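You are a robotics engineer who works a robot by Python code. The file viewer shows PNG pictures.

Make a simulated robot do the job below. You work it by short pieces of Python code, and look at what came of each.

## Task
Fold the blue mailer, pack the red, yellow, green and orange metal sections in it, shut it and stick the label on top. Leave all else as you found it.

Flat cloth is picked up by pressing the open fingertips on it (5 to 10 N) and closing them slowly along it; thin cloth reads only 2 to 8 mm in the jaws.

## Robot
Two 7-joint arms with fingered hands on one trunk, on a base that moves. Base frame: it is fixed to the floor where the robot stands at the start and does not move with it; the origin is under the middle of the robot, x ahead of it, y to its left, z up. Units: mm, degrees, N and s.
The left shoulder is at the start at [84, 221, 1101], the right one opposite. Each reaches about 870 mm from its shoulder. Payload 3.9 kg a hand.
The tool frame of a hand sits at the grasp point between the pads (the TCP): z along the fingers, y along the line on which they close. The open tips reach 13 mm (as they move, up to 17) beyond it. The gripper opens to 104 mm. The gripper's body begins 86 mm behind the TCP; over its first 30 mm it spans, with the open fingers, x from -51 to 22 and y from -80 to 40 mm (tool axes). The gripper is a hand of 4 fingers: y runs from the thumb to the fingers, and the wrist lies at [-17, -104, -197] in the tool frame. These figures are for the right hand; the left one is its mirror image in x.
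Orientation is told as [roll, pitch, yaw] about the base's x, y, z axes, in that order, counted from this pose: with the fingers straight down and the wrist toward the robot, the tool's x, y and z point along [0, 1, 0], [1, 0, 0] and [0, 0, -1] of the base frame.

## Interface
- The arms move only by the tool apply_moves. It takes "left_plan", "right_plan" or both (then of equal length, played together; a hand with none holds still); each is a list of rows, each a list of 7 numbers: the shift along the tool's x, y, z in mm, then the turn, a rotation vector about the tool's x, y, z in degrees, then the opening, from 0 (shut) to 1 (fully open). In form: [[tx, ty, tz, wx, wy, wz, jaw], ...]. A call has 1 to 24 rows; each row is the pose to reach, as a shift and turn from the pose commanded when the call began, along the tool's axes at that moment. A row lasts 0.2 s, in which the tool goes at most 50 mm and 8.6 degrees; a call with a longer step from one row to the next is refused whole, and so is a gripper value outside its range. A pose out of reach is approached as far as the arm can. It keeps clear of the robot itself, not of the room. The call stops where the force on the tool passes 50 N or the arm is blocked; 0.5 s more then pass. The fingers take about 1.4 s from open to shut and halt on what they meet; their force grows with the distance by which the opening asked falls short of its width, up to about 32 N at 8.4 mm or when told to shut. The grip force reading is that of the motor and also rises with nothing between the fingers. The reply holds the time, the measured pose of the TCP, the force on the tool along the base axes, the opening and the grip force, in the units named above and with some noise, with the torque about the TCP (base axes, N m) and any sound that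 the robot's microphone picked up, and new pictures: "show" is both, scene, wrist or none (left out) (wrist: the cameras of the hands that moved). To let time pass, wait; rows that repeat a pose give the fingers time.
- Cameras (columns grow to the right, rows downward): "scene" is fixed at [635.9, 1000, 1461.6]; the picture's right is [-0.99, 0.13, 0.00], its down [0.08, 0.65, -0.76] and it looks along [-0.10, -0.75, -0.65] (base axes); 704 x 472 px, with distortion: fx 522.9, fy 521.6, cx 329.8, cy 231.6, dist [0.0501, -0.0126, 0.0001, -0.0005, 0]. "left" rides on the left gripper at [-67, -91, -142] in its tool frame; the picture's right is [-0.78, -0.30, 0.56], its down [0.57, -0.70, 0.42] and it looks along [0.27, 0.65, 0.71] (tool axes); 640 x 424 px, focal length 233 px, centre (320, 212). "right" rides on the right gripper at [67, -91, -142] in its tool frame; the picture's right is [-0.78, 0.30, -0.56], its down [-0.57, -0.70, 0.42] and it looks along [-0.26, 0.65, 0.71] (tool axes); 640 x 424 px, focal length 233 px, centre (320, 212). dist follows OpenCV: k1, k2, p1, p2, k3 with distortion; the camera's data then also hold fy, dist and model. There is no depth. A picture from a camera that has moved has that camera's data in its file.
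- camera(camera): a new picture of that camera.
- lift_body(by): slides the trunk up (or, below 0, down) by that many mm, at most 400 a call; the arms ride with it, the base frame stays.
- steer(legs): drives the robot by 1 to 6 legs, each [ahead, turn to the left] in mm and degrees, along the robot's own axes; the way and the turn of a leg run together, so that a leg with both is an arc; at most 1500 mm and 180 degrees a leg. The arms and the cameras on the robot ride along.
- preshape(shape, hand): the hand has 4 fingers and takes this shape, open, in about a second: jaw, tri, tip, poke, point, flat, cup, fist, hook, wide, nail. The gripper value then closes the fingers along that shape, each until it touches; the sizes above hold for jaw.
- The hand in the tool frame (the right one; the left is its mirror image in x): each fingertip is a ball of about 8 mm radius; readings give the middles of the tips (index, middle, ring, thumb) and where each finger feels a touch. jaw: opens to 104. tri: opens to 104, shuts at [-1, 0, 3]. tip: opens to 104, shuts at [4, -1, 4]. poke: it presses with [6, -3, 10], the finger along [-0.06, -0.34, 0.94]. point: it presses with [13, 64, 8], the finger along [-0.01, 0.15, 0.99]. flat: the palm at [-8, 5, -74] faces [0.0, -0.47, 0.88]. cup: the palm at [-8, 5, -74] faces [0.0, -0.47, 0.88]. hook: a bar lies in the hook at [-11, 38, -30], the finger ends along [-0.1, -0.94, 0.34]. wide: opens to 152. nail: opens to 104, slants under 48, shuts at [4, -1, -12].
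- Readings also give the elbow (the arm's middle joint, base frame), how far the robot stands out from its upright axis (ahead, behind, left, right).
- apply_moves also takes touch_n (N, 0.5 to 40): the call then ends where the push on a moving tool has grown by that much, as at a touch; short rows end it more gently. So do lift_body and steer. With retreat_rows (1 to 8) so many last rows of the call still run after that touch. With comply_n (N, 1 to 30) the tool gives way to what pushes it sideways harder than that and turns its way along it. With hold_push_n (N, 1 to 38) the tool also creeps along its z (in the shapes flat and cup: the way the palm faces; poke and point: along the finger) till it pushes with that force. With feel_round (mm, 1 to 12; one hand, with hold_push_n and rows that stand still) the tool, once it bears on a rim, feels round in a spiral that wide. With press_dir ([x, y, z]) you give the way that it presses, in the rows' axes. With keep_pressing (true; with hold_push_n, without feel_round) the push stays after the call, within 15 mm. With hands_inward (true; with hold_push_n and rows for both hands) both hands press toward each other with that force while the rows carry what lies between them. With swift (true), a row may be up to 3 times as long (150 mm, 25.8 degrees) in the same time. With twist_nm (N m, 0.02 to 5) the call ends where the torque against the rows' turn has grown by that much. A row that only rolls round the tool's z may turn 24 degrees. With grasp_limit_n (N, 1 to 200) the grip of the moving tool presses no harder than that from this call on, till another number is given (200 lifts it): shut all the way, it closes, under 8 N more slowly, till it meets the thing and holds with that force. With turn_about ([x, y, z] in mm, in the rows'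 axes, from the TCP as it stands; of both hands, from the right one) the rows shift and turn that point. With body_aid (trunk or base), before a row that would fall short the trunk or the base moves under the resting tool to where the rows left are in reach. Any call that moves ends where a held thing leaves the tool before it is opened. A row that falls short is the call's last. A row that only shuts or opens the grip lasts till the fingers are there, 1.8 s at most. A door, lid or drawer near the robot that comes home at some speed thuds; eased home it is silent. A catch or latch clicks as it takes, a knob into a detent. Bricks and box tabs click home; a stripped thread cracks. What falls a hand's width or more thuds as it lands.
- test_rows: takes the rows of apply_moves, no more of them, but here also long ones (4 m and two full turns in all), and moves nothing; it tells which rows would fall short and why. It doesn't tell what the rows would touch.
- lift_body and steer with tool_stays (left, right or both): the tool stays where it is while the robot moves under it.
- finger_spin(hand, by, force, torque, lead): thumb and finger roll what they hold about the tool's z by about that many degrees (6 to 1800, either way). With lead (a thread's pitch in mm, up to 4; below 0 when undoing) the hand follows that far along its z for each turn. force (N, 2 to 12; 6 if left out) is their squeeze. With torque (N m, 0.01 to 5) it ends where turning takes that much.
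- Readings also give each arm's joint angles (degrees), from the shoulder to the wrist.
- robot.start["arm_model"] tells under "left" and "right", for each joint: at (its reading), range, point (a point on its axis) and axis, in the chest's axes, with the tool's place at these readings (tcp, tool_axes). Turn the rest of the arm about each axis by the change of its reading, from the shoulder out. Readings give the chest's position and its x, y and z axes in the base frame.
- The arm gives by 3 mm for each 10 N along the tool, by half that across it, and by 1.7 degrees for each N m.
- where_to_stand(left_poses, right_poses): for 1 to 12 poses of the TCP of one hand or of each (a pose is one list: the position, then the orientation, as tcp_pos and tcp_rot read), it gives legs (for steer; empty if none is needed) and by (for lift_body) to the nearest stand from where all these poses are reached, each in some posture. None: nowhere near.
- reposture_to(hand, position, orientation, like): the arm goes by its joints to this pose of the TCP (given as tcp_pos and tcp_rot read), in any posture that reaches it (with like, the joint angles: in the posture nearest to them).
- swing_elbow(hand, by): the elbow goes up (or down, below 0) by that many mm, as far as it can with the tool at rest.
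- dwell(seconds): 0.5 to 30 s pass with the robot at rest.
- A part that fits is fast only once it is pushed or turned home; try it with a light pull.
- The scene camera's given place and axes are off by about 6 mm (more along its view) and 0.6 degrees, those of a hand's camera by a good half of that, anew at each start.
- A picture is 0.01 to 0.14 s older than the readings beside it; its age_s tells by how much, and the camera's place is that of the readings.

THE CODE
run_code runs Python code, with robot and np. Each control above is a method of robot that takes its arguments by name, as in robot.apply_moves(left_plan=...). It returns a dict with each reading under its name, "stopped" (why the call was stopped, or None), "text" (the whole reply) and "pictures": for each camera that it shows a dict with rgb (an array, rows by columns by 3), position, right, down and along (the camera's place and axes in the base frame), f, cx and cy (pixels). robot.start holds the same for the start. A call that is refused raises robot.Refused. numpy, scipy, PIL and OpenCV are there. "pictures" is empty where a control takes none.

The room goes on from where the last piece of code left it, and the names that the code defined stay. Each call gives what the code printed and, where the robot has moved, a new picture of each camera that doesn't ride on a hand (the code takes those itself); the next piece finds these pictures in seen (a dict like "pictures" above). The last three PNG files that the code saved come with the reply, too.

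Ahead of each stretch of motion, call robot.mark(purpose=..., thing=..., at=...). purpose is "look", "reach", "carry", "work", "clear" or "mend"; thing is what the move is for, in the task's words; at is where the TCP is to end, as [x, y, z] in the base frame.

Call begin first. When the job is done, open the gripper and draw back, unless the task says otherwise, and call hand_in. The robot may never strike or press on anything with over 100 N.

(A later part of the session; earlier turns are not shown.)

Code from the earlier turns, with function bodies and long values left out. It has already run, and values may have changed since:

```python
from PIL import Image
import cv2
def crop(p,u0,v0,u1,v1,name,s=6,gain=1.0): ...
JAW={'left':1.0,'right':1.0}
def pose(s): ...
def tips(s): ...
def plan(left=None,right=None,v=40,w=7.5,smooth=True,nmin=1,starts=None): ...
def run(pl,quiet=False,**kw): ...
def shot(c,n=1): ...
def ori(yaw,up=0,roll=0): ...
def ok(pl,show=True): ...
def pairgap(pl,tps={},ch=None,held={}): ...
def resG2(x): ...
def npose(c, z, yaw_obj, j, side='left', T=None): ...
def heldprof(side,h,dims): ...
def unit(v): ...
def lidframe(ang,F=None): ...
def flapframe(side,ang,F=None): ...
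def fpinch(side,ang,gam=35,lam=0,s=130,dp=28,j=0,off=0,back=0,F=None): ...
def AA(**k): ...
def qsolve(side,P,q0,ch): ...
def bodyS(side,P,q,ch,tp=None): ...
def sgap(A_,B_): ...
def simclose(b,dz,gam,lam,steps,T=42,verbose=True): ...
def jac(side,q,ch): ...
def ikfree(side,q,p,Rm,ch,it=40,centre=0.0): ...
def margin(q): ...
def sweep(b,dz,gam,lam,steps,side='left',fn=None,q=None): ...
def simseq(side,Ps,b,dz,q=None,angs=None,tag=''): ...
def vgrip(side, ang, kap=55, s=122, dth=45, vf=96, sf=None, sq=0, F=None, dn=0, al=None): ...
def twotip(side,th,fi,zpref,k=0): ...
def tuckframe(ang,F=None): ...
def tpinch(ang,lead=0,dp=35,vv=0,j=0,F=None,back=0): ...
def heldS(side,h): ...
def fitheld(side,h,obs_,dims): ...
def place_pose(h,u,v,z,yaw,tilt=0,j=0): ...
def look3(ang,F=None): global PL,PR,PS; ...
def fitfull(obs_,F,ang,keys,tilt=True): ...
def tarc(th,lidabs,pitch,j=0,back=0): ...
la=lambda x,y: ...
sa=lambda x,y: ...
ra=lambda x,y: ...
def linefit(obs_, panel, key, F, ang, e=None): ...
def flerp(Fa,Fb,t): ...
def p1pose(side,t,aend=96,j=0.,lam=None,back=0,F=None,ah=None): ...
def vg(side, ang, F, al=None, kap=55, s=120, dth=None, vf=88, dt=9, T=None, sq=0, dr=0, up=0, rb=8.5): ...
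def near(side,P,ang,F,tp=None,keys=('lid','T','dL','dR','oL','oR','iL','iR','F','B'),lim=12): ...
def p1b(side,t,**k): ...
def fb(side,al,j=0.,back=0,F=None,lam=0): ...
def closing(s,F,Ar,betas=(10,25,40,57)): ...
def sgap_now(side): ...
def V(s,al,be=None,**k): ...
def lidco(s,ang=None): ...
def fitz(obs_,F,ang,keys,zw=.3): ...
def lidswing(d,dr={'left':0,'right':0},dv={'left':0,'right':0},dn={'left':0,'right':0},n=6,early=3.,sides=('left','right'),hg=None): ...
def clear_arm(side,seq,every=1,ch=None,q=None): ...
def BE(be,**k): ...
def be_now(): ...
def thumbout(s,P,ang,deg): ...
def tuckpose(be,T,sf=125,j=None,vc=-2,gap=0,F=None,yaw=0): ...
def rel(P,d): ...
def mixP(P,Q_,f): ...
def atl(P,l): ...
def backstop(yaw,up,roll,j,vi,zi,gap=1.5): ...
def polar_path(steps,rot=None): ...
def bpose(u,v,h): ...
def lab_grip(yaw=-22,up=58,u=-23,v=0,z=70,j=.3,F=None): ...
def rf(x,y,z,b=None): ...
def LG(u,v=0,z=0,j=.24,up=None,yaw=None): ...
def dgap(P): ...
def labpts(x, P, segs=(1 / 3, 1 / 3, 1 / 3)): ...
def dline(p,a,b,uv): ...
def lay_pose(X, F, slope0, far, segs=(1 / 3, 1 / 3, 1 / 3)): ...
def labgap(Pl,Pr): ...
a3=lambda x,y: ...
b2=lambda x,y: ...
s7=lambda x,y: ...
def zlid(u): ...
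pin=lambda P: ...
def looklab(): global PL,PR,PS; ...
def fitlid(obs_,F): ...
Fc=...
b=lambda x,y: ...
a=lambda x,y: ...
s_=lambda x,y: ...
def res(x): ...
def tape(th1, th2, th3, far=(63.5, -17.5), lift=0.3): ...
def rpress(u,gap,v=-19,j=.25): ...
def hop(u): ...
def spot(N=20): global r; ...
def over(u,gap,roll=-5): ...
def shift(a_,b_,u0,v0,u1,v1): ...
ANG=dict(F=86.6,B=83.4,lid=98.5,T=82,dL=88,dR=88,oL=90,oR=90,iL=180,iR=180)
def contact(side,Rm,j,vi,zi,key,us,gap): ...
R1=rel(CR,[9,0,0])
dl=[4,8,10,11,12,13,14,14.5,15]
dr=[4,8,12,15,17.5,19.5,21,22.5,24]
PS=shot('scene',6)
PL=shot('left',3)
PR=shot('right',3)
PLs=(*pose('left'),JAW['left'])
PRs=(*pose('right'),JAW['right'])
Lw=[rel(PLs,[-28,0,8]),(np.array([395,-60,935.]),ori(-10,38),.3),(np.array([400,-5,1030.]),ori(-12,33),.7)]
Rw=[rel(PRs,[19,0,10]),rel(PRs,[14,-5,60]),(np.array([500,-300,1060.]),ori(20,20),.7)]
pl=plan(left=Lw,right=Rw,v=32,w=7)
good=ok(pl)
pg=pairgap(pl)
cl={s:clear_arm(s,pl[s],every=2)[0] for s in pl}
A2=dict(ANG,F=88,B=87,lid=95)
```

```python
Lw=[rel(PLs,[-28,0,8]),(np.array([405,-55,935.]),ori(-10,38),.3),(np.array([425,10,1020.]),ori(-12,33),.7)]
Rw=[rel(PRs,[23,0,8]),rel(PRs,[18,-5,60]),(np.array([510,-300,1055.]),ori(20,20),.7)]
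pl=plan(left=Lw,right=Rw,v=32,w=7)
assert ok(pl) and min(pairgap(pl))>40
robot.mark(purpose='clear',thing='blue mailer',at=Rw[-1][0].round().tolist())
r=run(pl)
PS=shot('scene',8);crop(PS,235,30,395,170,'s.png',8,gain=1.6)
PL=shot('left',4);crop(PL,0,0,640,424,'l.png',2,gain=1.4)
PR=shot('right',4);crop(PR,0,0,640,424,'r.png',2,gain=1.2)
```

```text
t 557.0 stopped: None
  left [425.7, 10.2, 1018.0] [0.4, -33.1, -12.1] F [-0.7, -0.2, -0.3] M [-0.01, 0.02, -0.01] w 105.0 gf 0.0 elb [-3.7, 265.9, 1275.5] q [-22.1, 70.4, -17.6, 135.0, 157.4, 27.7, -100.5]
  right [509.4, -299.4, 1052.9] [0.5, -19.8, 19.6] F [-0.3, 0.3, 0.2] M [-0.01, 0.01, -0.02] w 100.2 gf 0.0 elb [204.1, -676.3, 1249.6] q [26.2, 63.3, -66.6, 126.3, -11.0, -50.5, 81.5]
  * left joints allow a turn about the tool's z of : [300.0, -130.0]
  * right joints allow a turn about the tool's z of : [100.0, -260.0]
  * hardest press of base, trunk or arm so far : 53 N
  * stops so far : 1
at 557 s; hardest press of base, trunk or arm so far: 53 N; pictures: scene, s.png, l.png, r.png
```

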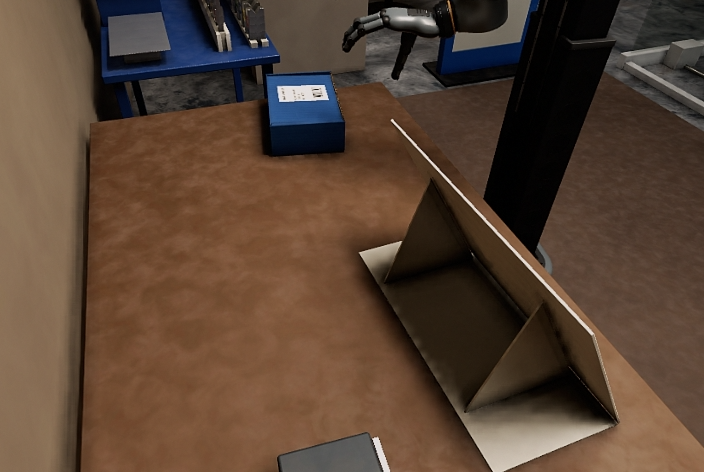

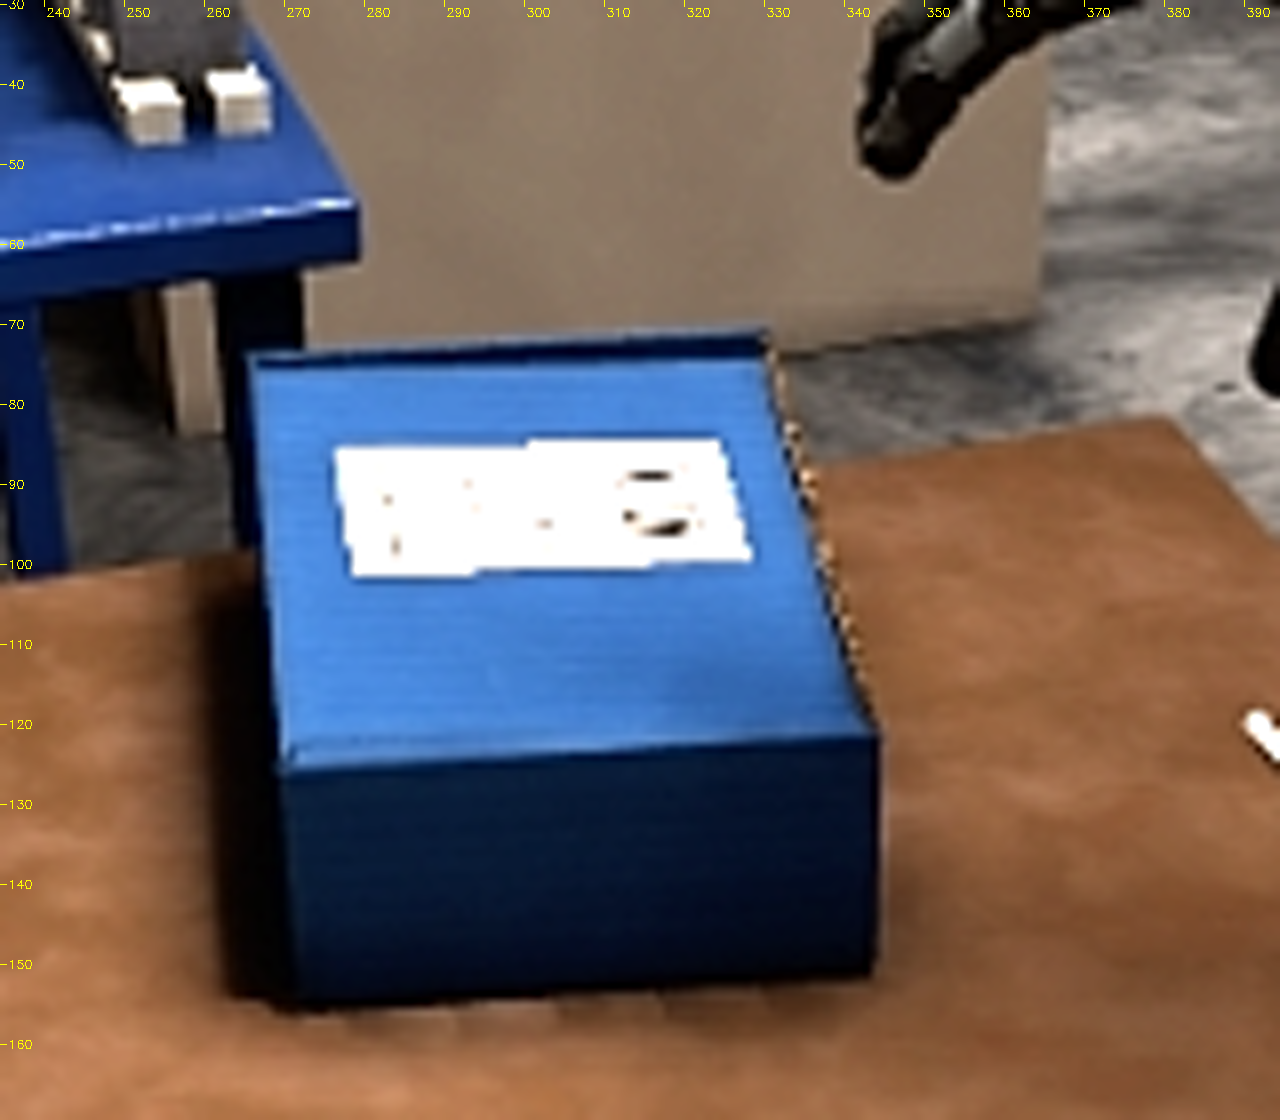

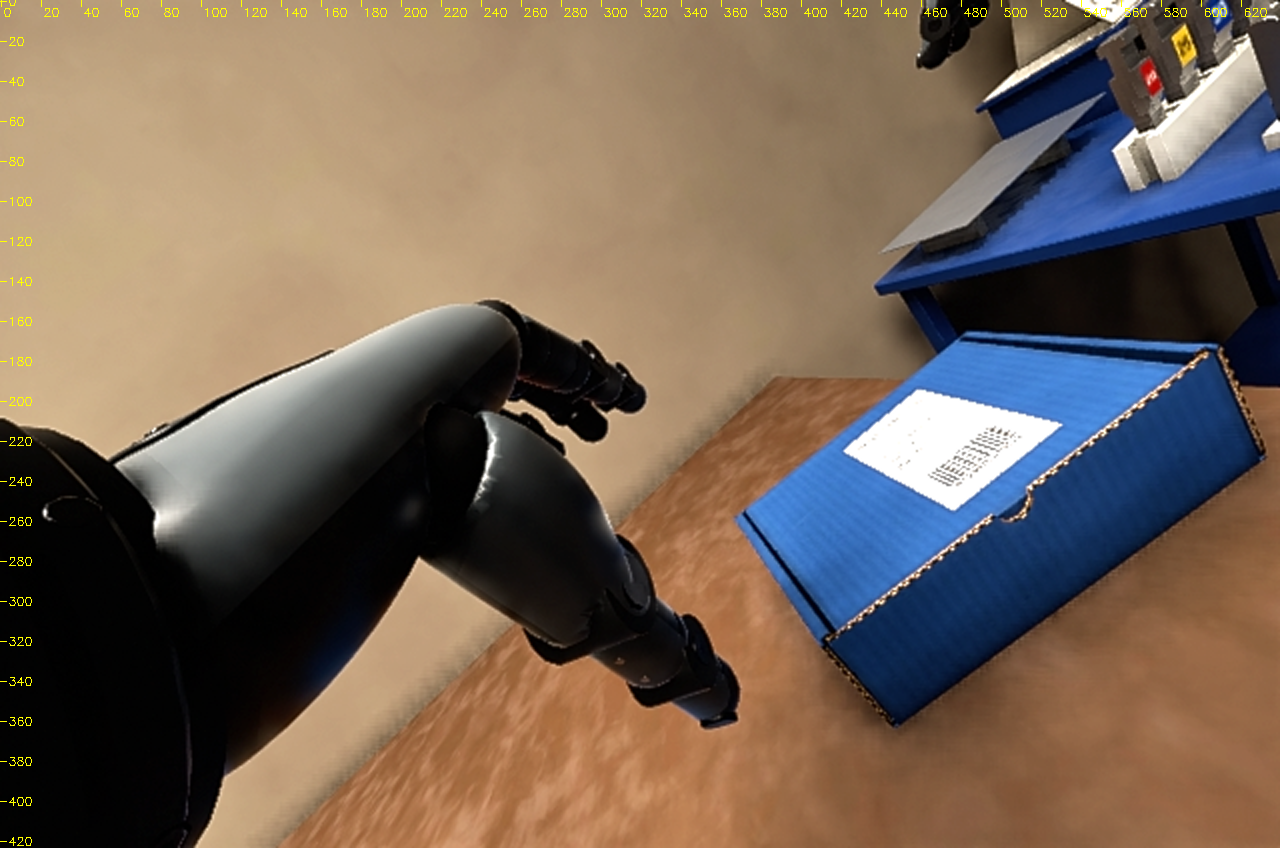

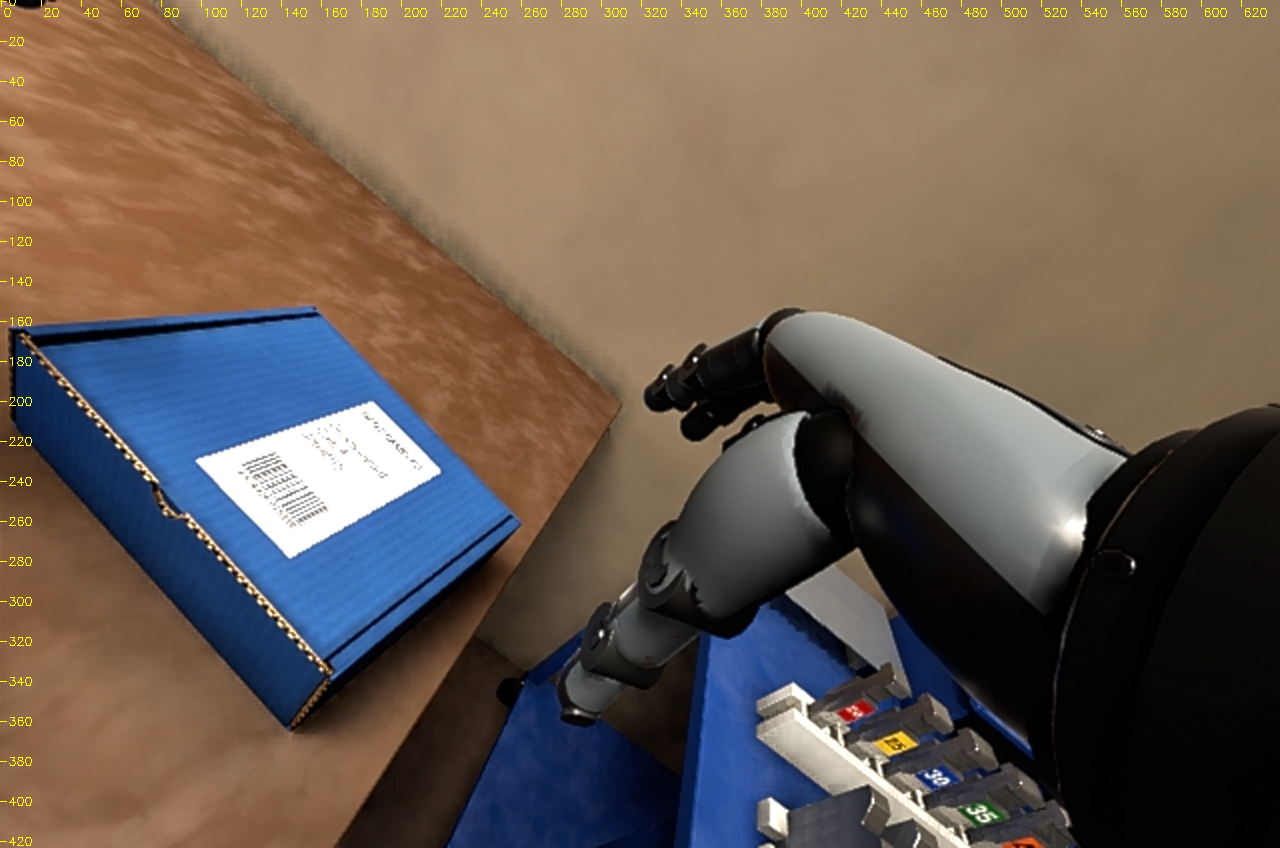

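```python
S0=robot.start['pictures']['scene']['rgb'];S1=shot('scene',6)['rgb']
im=np.concatenate([np.asarray(S0,float),np.asarray(S1,float)],1)
Image.fromarray(np.clip(im*1.25,0,255).astype(np.uint8)).save('cmp.png')
mix=np.stack([np.asarray(S0,float).mean(2),np.asarray(S1,float).mean(2),np.asarray(S1,float).mean(2)],2)
Image.fromarray(cv2.resize(np.clip(mix*1.6,0,255).astype(np.uint8),None,fx=2,fy=2,interpolation=cv2.INTER_CUBIC)).save('mix.png')
crop(shot('right',6),0,130,290,390,'r.png',4,gain=1.0)
```

```text
at 557 s; hardest press of base, trunk or arm so far: 53 N; pictures: cmp.png, mix.png, r.png
```

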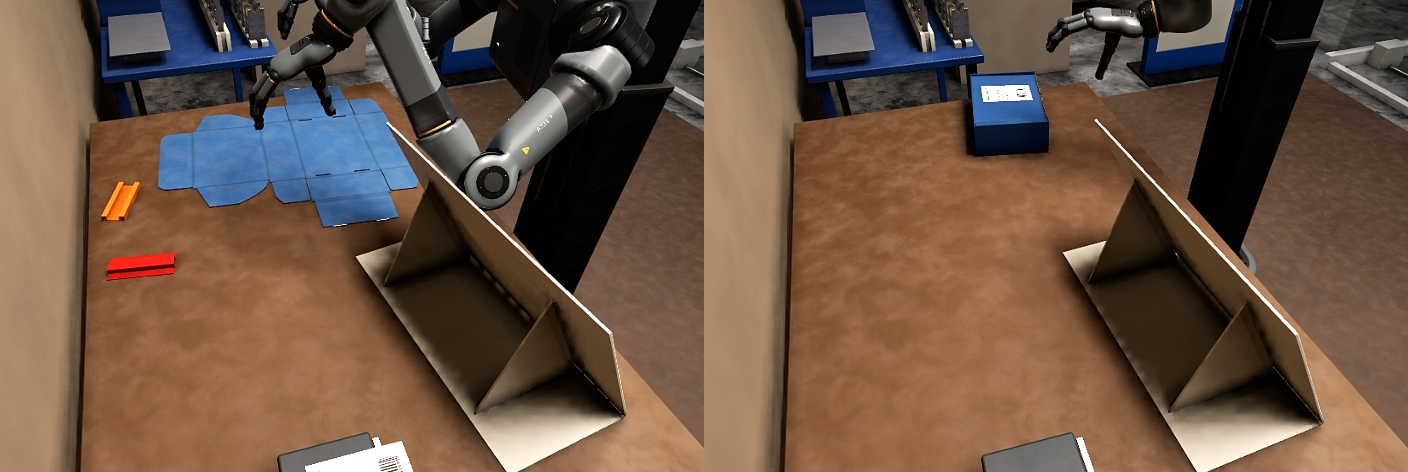

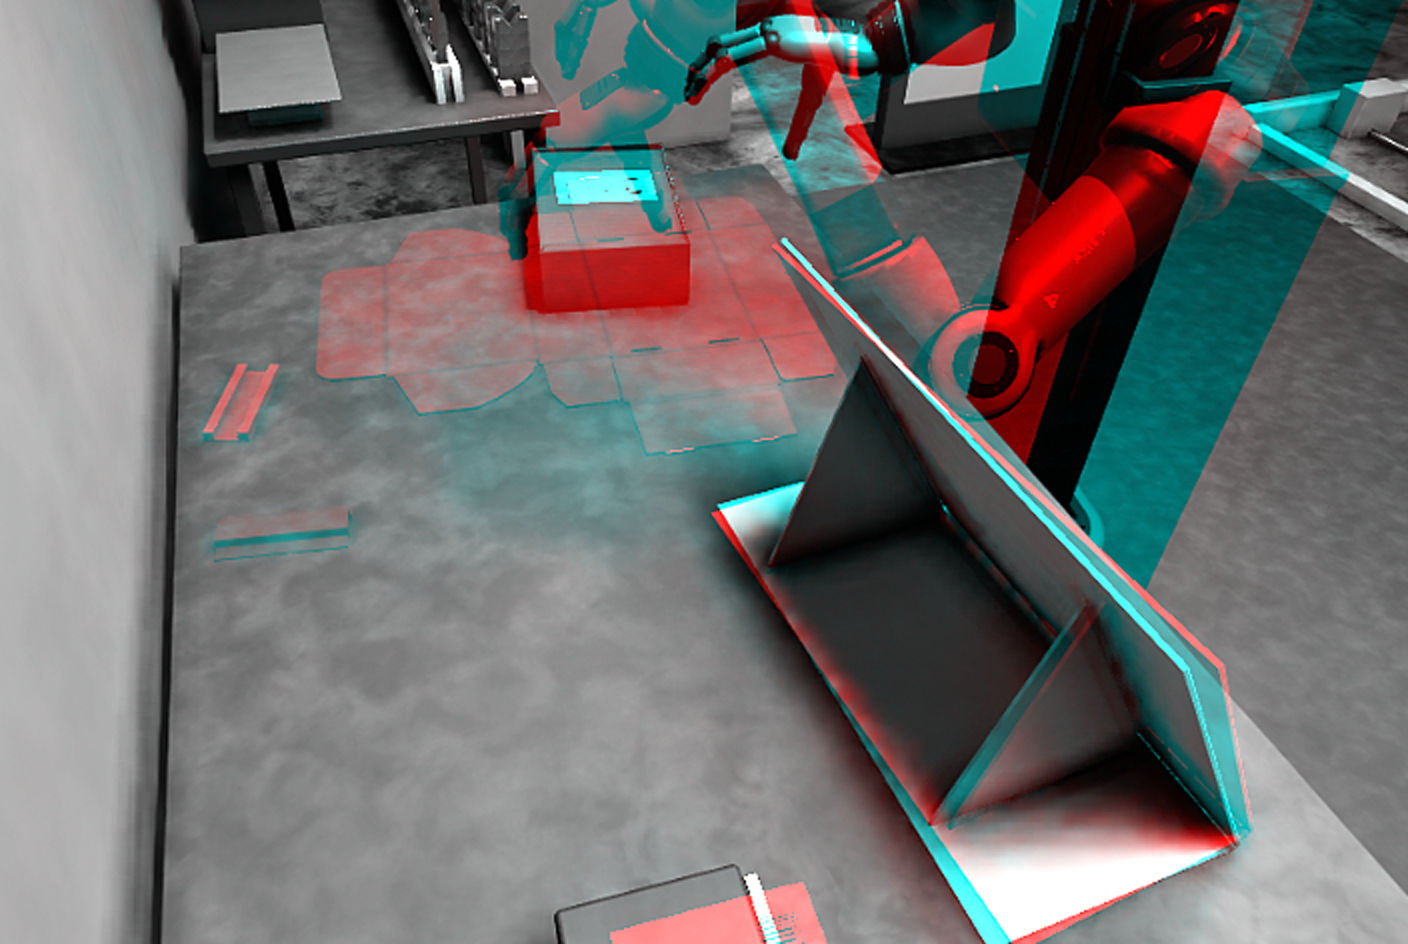

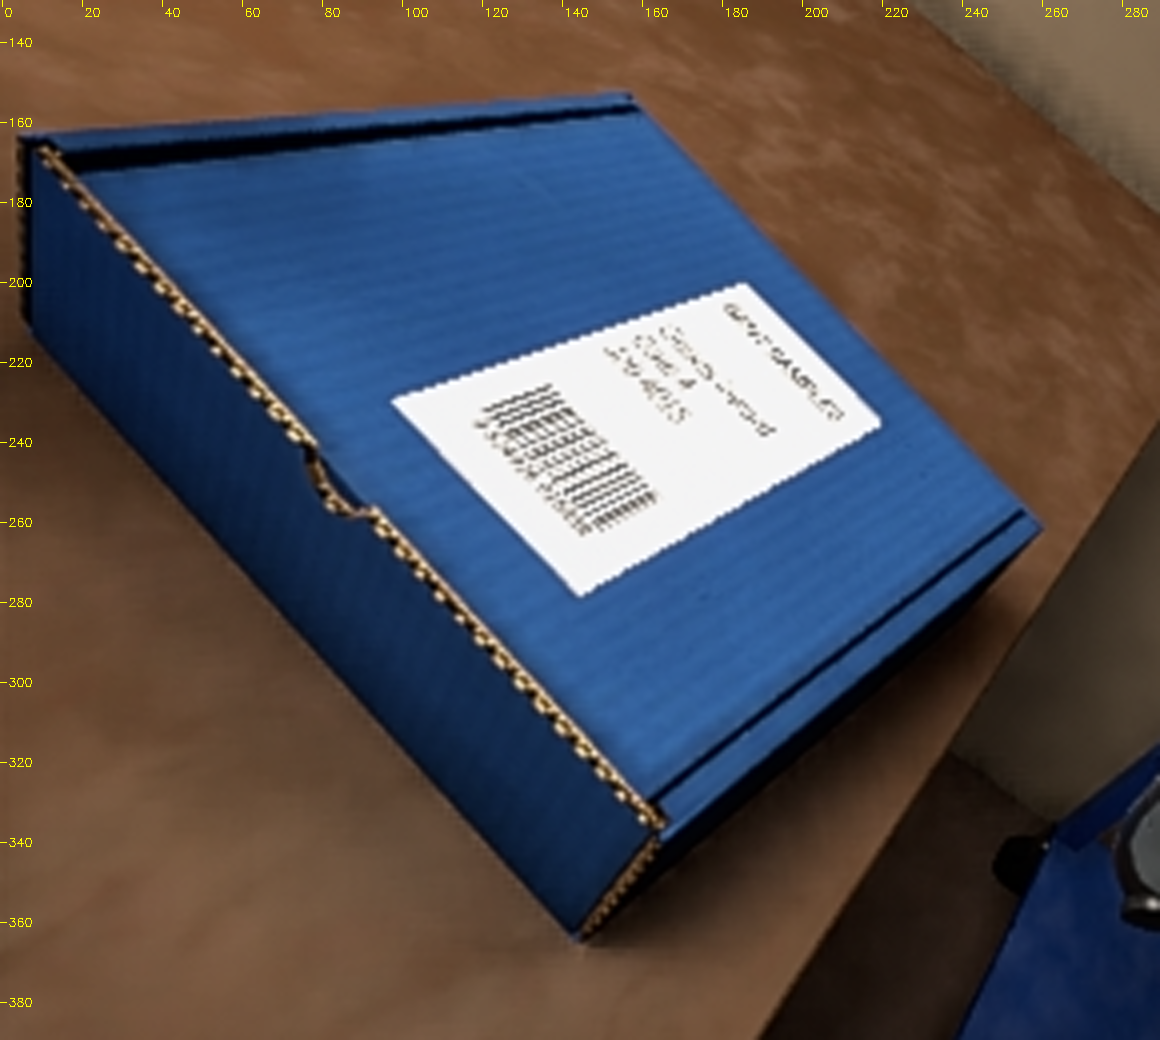

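Request:
hand_in()

```text
Handed in.
```

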